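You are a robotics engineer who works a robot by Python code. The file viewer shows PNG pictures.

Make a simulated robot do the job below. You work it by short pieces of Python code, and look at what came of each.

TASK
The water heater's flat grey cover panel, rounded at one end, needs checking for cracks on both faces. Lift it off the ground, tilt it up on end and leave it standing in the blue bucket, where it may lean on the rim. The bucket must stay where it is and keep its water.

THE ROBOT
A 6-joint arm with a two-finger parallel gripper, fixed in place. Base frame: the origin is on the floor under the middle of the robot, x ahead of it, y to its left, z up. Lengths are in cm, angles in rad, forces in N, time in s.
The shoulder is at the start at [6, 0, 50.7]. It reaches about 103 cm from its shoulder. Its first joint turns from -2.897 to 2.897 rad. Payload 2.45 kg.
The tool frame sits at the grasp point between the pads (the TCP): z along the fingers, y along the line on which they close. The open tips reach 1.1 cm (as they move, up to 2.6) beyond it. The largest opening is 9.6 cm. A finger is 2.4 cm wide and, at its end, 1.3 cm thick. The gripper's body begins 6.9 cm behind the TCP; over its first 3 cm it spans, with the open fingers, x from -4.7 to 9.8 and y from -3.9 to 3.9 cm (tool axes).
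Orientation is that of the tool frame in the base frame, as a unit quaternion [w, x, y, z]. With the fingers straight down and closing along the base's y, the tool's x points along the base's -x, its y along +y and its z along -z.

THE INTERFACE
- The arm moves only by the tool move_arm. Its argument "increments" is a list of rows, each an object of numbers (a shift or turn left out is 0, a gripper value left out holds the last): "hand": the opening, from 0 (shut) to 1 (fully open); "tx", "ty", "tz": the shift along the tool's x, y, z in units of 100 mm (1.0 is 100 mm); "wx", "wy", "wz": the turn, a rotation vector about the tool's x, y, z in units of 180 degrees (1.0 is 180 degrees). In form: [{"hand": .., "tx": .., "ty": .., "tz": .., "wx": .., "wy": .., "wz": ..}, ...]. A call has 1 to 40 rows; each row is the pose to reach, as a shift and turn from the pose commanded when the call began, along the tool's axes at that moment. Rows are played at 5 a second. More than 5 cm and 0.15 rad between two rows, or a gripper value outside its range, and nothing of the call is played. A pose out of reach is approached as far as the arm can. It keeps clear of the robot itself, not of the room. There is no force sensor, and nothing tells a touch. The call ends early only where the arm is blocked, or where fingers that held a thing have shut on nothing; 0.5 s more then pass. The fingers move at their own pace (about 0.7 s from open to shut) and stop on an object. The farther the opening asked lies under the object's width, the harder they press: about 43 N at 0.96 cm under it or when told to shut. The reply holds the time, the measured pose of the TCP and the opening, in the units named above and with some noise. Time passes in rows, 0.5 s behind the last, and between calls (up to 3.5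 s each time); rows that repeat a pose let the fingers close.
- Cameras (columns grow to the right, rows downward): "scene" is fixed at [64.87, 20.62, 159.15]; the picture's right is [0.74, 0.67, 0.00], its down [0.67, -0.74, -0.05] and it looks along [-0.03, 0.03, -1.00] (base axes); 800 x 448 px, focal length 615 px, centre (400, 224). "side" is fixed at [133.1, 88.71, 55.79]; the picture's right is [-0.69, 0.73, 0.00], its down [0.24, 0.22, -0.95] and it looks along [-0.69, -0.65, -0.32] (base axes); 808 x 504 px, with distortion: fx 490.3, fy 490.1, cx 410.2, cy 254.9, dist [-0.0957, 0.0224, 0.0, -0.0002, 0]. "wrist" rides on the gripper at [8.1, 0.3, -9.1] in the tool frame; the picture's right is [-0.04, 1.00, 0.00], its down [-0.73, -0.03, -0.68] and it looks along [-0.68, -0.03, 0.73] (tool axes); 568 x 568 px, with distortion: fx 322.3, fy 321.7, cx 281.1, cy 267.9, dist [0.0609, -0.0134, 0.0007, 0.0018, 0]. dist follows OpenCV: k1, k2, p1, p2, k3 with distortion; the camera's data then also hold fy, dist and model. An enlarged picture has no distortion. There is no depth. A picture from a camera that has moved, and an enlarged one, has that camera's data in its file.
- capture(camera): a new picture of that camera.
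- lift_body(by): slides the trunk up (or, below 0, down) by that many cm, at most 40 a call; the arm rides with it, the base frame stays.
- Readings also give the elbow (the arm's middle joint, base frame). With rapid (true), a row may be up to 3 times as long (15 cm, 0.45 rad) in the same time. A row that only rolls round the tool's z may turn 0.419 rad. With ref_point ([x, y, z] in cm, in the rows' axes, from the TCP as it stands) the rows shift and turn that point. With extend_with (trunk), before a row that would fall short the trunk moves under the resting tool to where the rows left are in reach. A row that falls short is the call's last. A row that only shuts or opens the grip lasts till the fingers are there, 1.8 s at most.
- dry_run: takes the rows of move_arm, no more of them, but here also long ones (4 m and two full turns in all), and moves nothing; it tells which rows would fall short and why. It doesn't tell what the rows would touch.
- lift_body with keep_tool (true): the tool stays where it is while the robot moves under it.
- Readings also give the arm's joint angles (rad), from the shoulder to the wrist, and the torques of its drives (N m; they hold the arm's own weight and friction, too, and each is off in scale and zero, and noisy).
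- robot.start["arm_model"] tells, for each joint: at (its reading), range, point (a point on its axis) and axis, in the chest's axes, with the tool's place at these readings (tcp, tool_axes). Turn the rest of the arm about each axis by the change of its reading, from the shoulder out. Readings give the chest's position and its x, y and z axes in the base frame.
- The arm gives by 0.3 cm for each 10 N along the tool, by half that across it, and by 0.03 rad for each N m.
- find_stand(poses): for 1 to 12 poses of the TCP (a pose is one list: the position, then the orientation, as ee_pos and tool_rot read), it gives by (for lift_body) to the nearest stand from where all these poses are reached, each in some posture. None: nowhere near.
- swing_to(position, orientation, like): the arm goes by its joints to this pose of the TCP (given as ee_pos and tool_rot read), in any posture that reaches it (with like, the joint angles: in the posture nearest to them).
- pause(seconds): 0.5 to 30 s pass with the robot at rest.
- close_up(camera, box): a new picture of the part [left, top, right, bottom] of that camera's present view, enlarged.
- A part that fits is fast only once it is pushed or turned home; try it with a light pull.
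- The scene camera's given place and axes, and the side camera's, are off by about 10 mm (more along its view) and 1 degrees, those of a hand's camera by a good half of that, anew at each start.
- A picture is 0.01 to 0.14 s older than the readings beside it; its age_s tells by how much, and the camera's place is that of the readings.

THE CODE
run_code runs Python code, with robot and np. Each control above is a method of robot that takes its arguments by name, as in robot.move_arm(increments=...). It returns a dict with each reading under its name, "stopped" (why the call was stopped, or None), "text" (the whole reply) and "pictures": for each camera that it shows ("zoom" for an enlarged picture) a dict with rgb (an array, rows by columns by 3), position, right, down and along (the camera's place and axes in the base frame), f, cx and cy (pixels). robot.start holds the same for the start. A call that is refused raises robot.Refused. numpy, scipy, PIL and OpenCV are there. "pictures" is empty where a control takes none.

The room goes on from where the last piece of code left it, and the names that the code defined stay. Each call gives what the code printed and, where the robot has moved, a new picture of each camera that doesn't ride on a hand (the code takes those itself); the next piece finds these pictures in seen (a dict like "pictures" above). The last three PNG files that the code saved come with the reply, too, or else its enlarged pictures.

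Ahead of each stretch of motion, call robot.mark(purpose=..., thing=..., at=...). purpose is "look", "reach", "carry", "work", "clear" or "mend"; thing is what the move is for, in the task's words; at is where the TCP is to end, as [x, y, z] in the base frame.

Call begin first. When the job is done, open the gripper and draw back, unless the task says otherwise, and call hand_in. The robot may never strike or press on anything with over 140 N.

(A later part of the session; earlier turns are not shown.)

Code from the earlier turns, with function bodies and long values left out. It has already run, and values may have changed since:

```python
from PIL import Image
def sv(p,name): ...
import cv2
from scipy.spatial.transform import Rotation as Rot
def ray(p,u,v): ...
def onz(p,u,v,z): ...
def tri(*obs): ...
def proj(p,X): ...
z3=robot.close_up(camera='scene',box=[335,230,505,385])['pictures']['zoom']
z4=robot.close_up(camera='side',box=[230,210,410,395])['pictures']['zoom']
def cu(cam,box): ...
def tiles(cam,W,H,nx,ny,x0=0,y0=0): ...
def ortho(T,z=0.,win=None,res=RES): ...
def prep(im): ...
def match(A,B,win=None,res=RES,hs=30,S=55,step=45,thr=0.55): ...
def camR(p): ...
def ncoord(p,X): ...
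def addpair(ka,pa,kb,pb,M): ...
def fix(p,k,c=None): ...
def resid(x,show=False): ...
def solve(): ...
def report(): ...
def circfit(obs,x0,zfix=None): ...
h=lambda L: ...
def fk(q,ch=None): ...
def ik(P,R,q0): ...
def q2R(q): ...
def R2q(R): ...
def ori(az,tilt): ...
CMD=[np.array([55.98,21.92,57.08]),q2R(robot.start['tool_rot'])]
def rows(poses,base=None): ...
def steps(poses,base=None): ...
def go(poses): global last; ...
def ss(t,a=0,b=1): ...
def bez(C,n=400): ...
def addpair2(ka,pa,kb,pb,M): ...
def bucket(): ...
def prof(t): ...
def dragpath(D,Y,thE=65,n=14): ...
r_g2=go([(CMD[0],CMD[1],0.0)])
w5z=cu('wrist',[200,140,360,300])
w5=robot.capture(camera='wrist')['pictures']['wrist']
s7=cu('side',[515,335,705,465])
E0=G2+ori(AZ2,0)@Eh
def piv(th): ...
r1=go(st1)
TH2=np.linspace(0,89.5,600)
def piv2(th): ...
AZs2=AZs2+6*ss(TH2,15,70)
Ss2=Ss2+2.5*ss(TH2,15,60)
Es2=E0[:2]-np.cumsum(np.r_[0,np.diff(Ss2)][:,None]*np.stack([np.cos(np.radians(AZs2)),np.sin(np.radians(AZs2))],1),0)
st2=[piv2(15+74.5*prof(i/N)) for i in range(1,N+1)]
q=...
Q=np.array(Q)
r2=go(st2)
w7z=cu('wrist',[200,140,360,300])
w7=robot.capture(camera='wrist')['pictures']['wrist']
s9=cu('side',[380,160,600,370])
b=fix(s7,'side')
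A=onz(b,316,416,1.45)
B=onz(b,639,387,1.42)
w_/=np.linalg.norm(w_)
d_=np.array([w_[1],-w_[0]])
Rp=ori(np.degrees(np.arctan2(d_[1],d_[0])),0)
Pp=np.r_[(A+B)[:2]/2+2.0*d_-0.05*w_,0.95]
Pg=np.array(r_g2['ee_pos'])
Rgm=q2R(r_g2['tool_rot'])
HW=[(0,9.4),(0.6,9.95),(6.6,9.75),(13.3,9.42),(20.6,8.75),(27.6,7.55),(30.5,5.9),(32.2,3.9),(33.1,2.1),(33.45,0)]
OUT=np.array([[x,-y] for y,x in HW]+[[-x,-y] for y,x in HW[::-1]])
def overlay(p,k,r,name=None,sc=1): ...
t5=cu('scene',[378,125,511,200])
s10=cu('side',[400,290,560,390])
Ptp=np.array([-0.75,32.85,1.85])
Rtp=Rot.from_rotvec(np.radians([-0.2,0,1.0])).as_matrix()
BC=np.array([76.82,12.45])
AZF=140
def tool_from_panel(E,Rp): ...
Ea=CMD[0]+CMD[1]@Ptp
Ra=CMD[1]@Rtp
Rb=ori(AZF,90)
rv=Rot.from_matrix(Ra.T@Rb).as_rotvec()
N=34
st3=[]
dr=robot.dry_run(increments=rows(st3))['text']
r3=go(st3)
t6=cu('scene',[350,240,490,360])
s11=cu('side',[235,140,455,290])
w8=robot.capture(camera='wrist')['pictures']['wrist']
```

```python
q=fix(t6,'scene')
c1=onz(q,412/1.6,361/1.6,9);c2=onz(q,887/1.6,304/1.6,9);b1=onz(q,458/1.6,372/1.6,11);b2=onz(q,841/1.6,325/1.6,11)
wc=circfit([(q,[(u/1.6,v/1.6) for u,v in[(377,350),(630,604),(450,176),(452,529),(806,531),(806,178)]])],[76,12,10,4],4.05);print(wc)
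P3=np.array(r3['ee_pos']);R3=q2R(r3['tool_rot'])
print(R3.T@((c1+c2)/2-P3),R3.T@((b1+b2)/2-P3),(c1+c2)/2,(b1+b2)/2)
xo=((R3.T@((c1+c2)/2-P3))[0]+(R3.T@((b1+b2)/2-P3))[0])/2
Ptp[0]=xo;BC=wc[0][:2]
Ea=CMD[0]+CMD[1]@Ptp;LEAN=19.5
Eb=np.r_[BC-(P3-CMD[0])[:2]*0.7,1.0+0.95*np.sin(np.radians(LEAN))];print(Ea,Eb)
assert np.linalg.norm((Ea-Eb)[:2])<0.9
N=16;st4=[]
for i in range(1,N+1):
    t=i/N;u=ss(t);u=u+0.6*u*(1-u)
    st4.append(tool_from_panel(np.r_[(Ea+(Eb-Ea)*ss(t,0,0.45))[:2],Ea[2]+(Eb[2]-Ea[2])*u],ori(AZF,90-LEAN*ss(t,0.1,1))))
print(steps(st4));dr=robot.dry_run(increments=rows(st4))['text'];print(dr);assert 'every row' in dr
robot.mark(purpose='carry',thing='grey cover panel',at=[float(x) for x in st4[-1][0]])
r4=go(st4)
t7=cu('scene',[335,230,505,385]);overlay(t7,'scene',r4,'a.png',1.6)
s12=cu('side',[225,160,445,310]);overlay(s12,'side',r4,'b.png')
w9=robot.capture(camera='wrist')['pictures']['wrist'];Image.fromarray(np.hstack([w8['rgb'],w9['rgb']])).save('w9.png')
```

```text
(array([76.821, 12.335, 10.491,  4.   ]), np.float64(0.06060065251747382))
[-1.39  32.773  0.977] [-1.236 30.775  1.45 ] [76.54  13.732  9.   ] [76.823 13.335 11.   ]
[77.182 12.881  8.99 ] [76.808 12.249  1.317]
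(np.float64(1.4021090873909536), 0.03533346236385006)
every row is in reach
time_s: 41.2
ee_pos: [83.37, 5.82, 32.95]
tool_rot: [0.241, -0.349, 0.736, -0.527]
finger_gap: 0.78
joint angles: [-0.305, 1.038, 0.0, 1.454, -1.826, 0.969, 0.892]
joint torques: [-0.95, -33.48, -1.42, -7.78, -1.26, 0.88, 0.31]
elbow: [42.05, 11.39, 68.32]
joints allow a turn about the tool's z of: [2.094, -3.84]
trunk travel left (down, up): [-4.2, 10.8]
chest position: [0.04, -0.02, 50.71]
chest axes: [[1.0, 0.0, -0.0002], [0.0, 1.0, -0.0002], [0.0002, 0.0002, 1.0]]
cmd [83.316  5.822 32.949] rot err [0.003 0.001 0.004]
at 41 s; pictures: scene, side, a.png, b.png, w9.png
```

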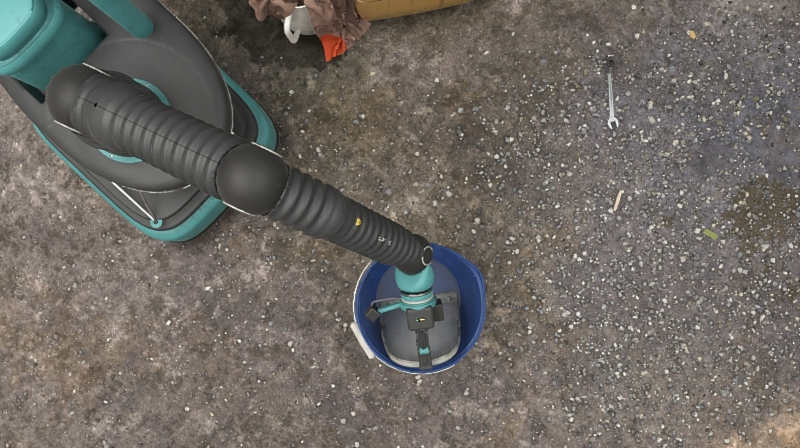

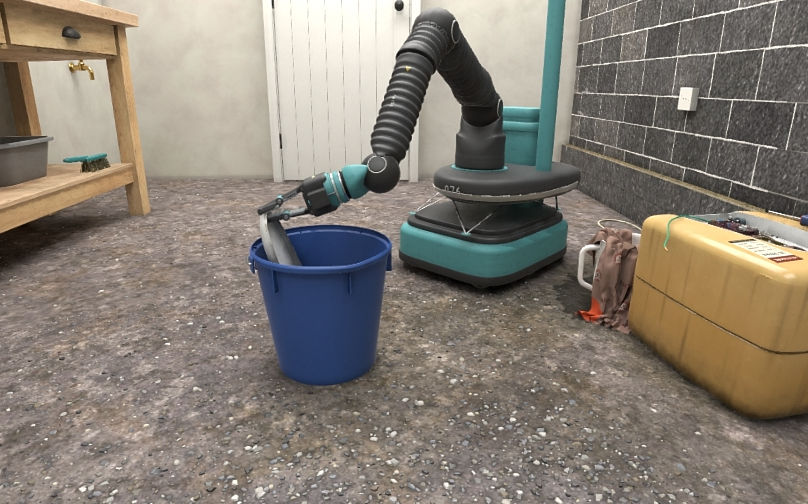

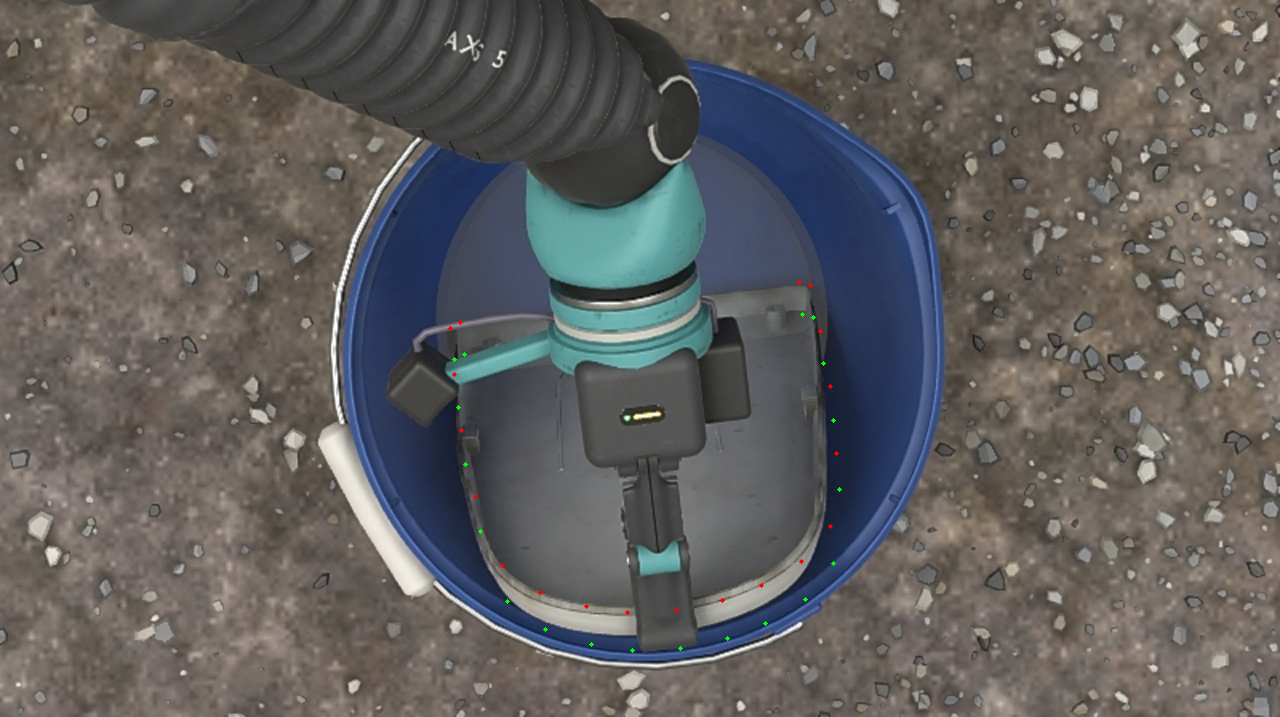

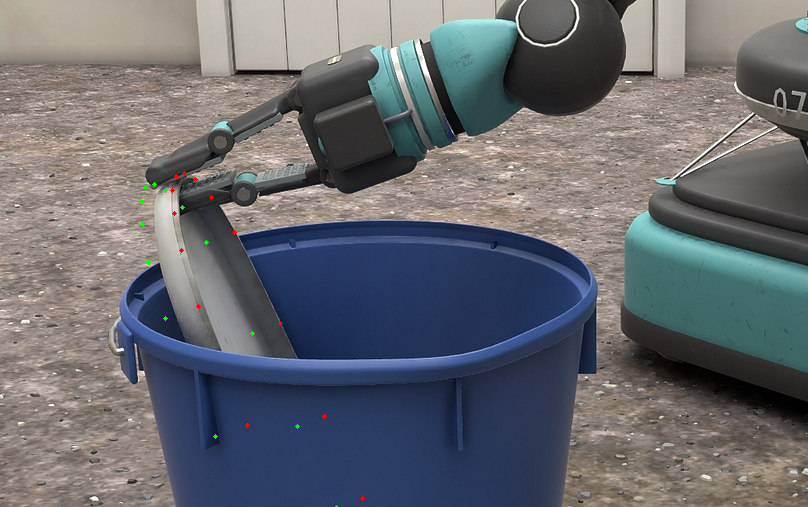

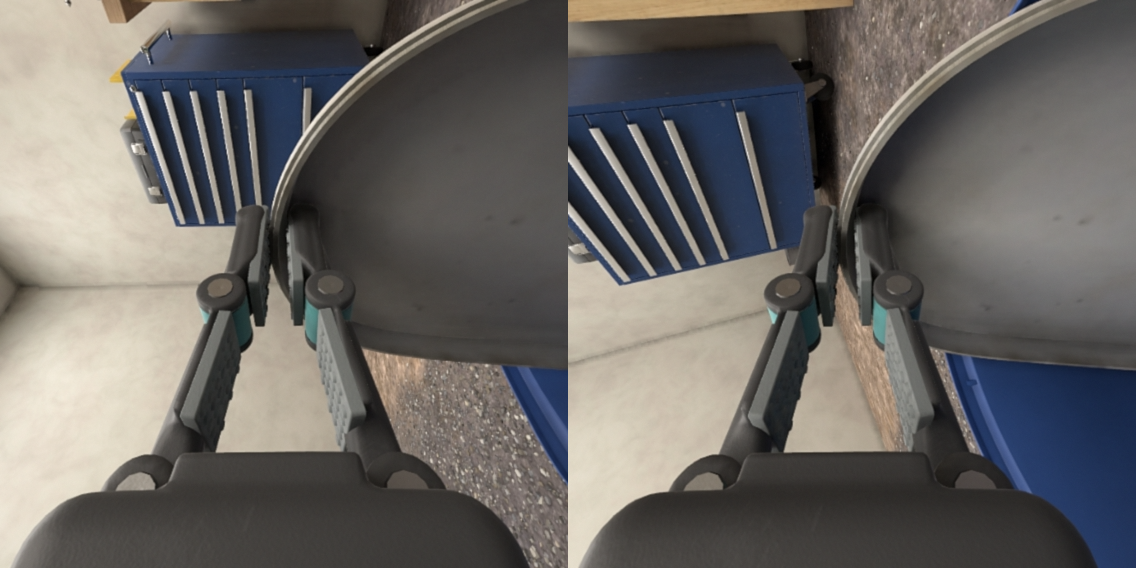

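```python
Ec=np.r_[Eb[:2],0.62+0.95*np.sin(np.radians(21))]
st5=[tool_from_panel(Eb+(Ec-Eb)*ss(i/4),ori(AZF,90-LEAN-1.5*ss(i/4))) for i in range(1,5)]
robot.mark(purpose='carry',thing='grey cover panel',at=[float(x) for x in st5[-1][0]])
r5=go(st5)
robot.mark(purpose='clear',thing='grey cover panel',at=[float(x) for x in CMD[0]])
r6=go([(CMD[0],CMD[1],0.36)])
t8=cu('scene',[335,230,505,385]);overlay(t8,'scene',r6,'a.png',1.6)
s13=cu('side',[225,160,445,310]);sv(s13,'b.png')
w10=robot.capture(camera='wrist')['pictures']['wrist'];Image.fromarray(np.hstack([w9['rgb'],w10['rgb']])).save('w10.png')
```

```text
time_s: 42.3
ee_pos: [83.98, 5.5, 32.32]
tool_rot: [0.233, -0.353, 0.745, -0.516]
finger_gap: 0.78
joint angles: [-0.293, 1.049, 0.0, 1.424, -1.791, 0.932, 0.848]
joint torques: [0.0, -32.54, -1.73, -8.34, -1.16, 1.13, 0.21]
elbow: [42.38, 11.17, 67.83]
joints allow a turn about the tool's z of: [2.094, -3.84]
trunk travel left (down, up): [-4.2, 10.8]
chest position: [0.04, -0.02, 50.71]
chest axes: [[1.0, 0.0002, -0.0002], [-0.0002, 1.0, -0.0002], [0.0002, 0.0002, 1.0]]
cmd [83.948  5.291 32.343] rot err [-0.004  0.006  0.001]
time_s: 43.7
ee_pos: [83.94, 5.27, 32.38]
tool_rot: [0.235, -0.356, 0.743, -0.516]
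finger_gap: 3.46
joint angles: [-0.29, 1.045, 0.0, 1.433, -1.805, 0.927, 0.857]
joint torques: [-0.46, -32.56, -1.37, -7.87, -1.09, 0.82, 0.28]
elbow: [42.66, 10.98, 68.0]
joints allow a turn about the tool's z of: [2.094, -3.84]
trunk travel left (down, up): [-4.2, 10.8]
chest position: [0.04, -0.02, 50.71]
chest axes: [[1.0, -0.0002, -0.0001], [0.0002, 1.0, -0.0002], [0.0001, 0.0002, 1.0]]
cmd [83.948  5.291 32.343] rot err [-0.002 -0.001 -0.003]
at 44 s; pictures: scene, side, a.png, b.png, w10.png
```

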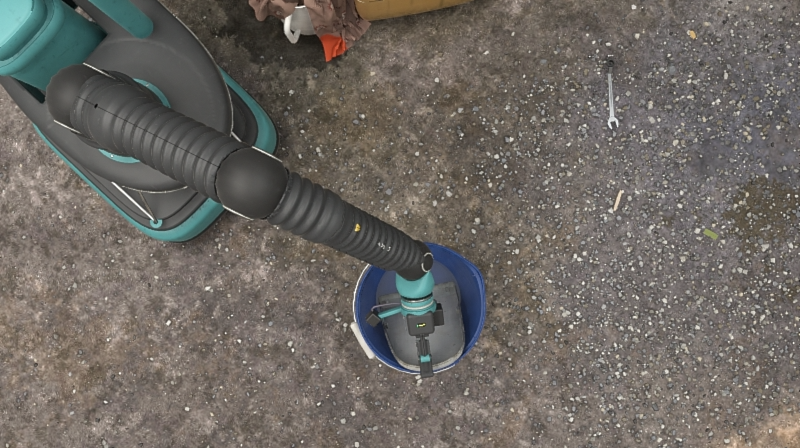

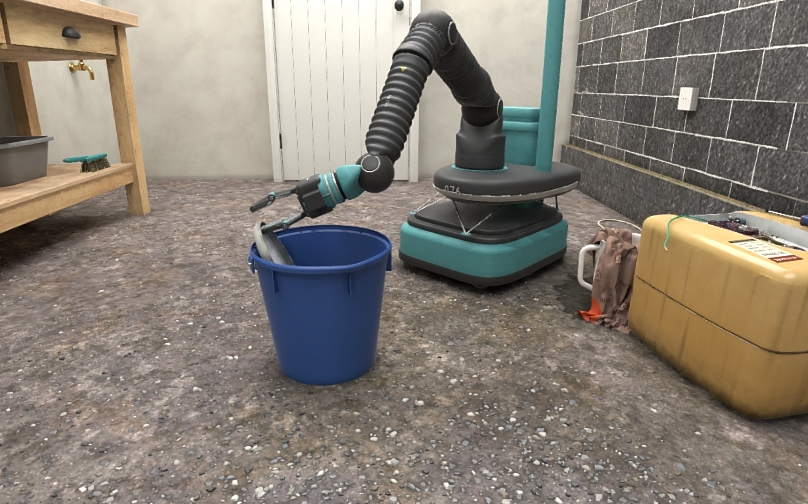

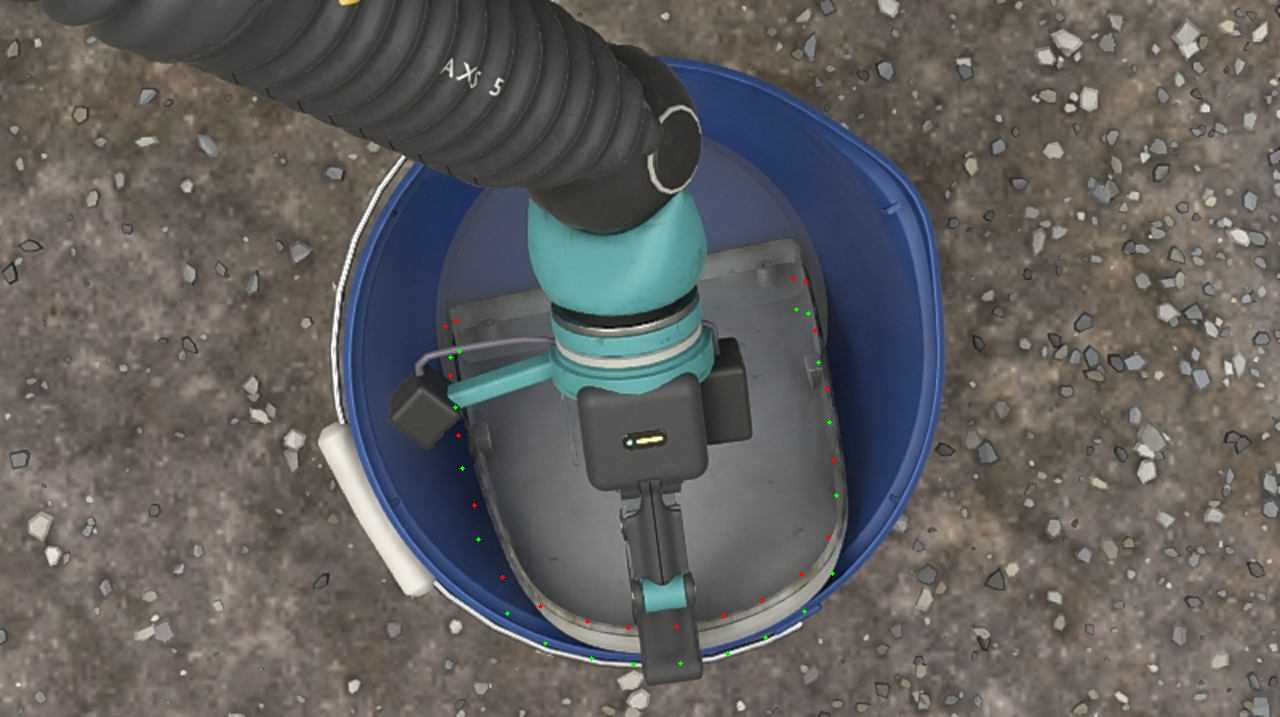

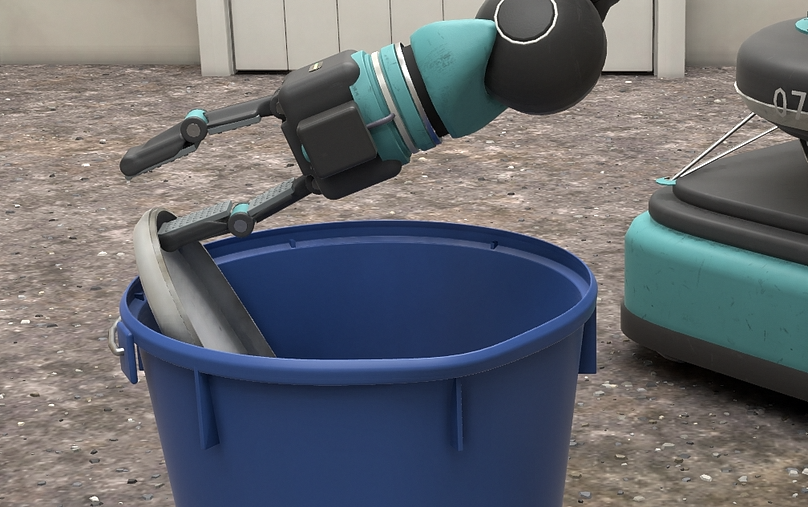

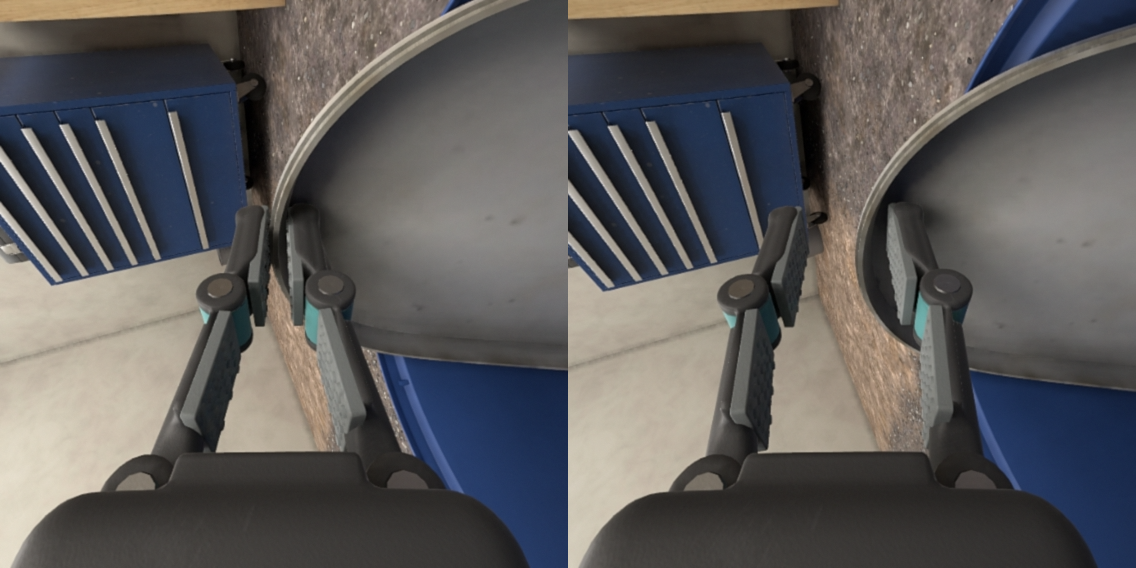

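```python
P0,R0=CMD[0].copy(),CMD[1].copy();N=14
out=[(P0-R0[:,2]*16*ss(i/N)+np.array([0,0,11])*ss(i/N,0.32,1),R0,0.42+0.58*ss(i/N,0.2,0.9)) for i in range(1,N+1)]
print(steps(out));dr=robot.dry_run(increments=rows(out))['text'];print(dr);assert 'every row' in dr
robot.mark(purpose='clear',thing='grey cover panel',at=[float(x) for x in out[-1][0]])
r7=go(out)
t9=cu('scene',[335,230,505,385]);Image.fromarray(np.vstack([z3['rgb'],t9['rgb']])).save('a.png')
s14=cu('side',[230,210,410,395]);Image.fromarray(np.vstack([z4['rgb'],s14['rgb']])).save('b.png')
w11=robot.capture(camera='wrist')['pictures']['wrist'];sv(w11,'w11.png')
```

```text
(np.float64(2.730984802556793), 0.0)
every row is in reach
time_s: 47.6
ee_pos: [72.49, 14.88, 49.01]
tool_rot: [0.236, -0.355, 0.743, -0.516]
finger_gap: 9.51
joint angles: [-0.508, 0.646, 0.0, 1.723, -1.562, 1.059, 0.709]
joint torques: [-0.2, -26.61, -2.08, -8.18, -1.43, 0.61, 0.23]
elbow: [30.74, 13.76, 81.52]
joints allow a turn about the tool's z of: [2.269, -3.665]
trunk travel left (down, up): [-4.2, 10.8]
chest position: [0.04, -0.02, 50.71]
chest axes: [[1.0, 0.0, -0.0001], [0.0, 1.0, -0.0002], [0.0001, 0.0002, 1.0]]
cmd [72.49  14.905 49.025] rot err [-0.001 -0.002 -0.   ]
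at 48 s; pictures: scene, side, a.png, b.png, w11.png
```

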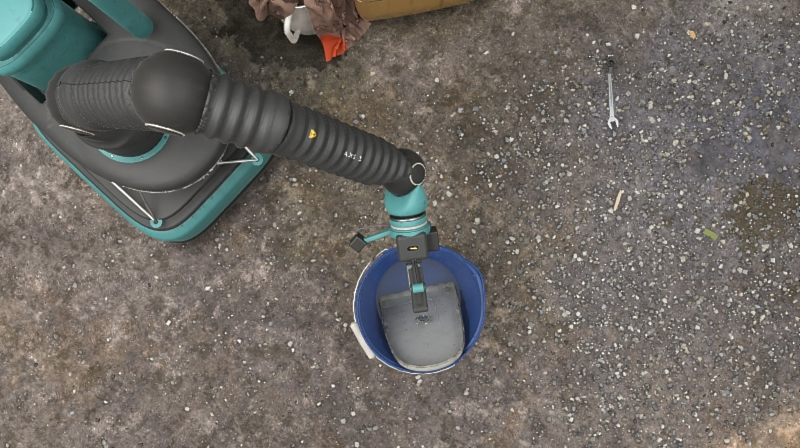

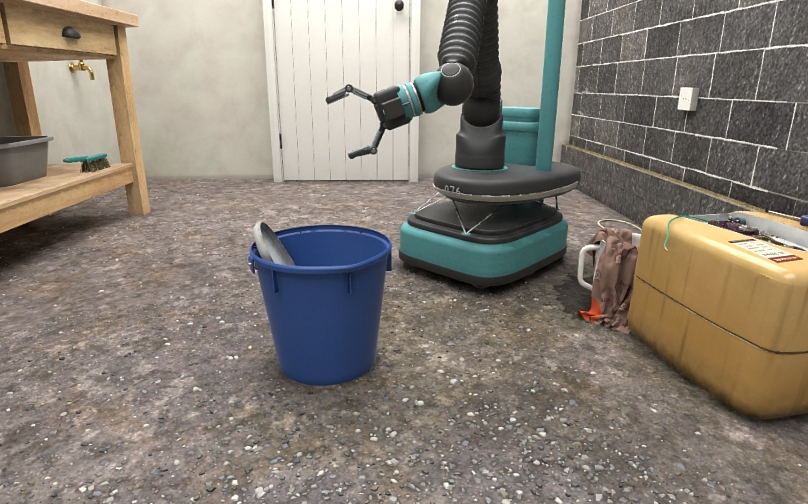

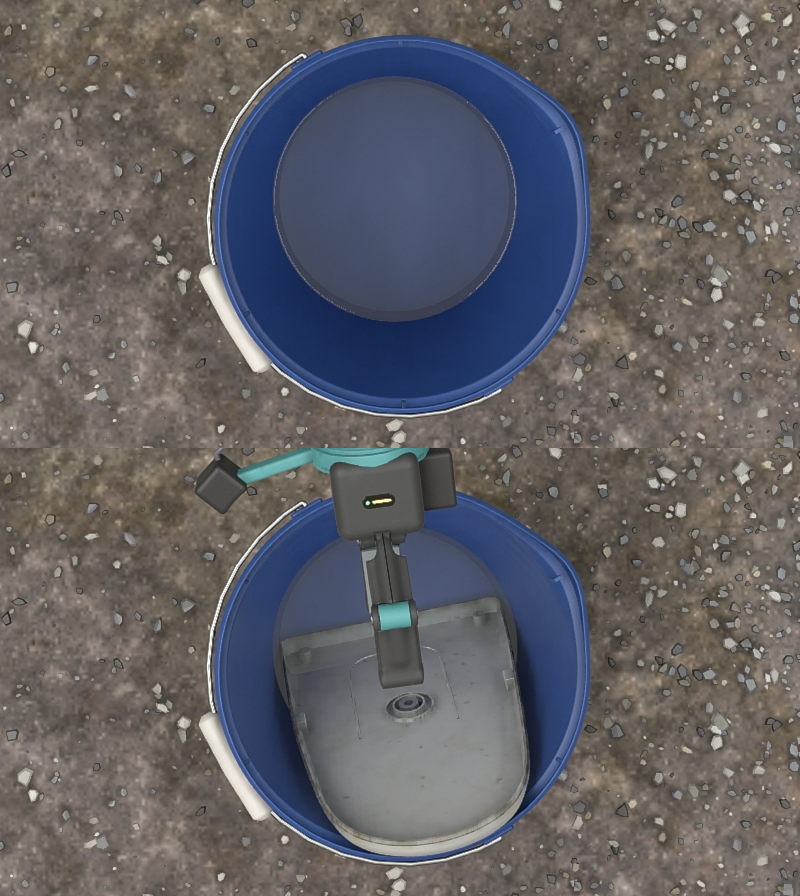

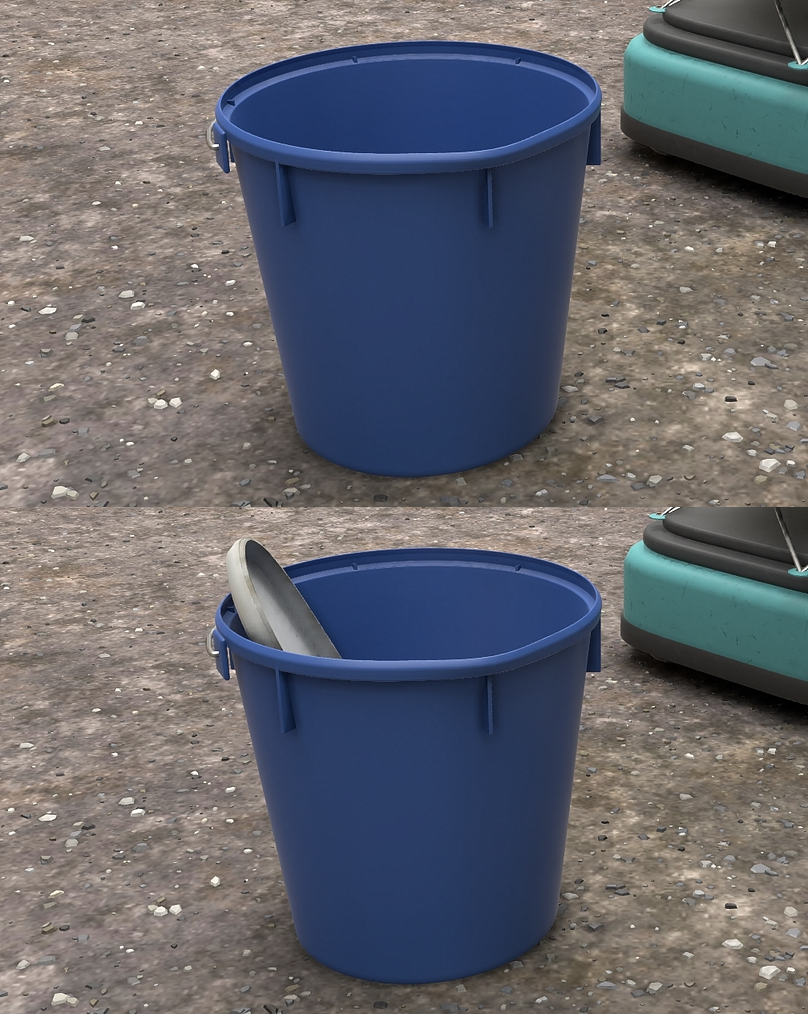

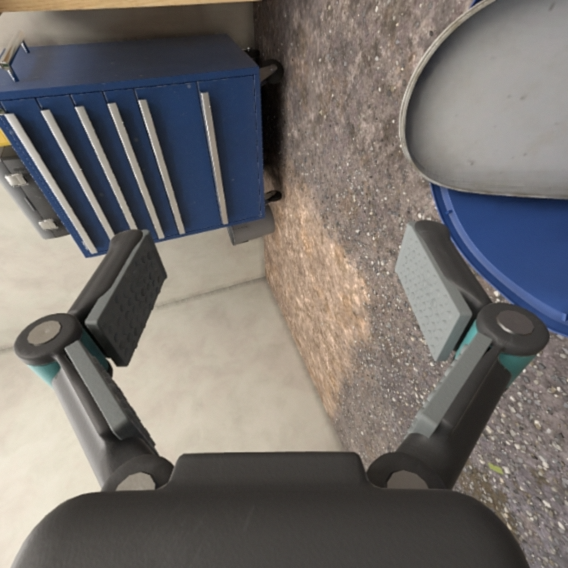

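```python
ap,e=tri((fix(t9,'scene'),435,394),(fix(s14,'side'),247,34));bt=onz(fix(t9,'scene'),390,171,1.3)
v=ap-bt;print(ap,e,bt,'length',np.linalg.norm(v),'lean',np.degrees(np.arccos(v[2]/np.linalg.norm(v))))
```

```text
[86.134  5.51  31.285] [0.19, 0.19] [75.052 13.789  1.3  ] length 33.02146089219447 lean 24.764481394454265
at 48 s; pictures: none, as the robot has not moved
```

Request:
hand_in()

```text
Handed in.
```

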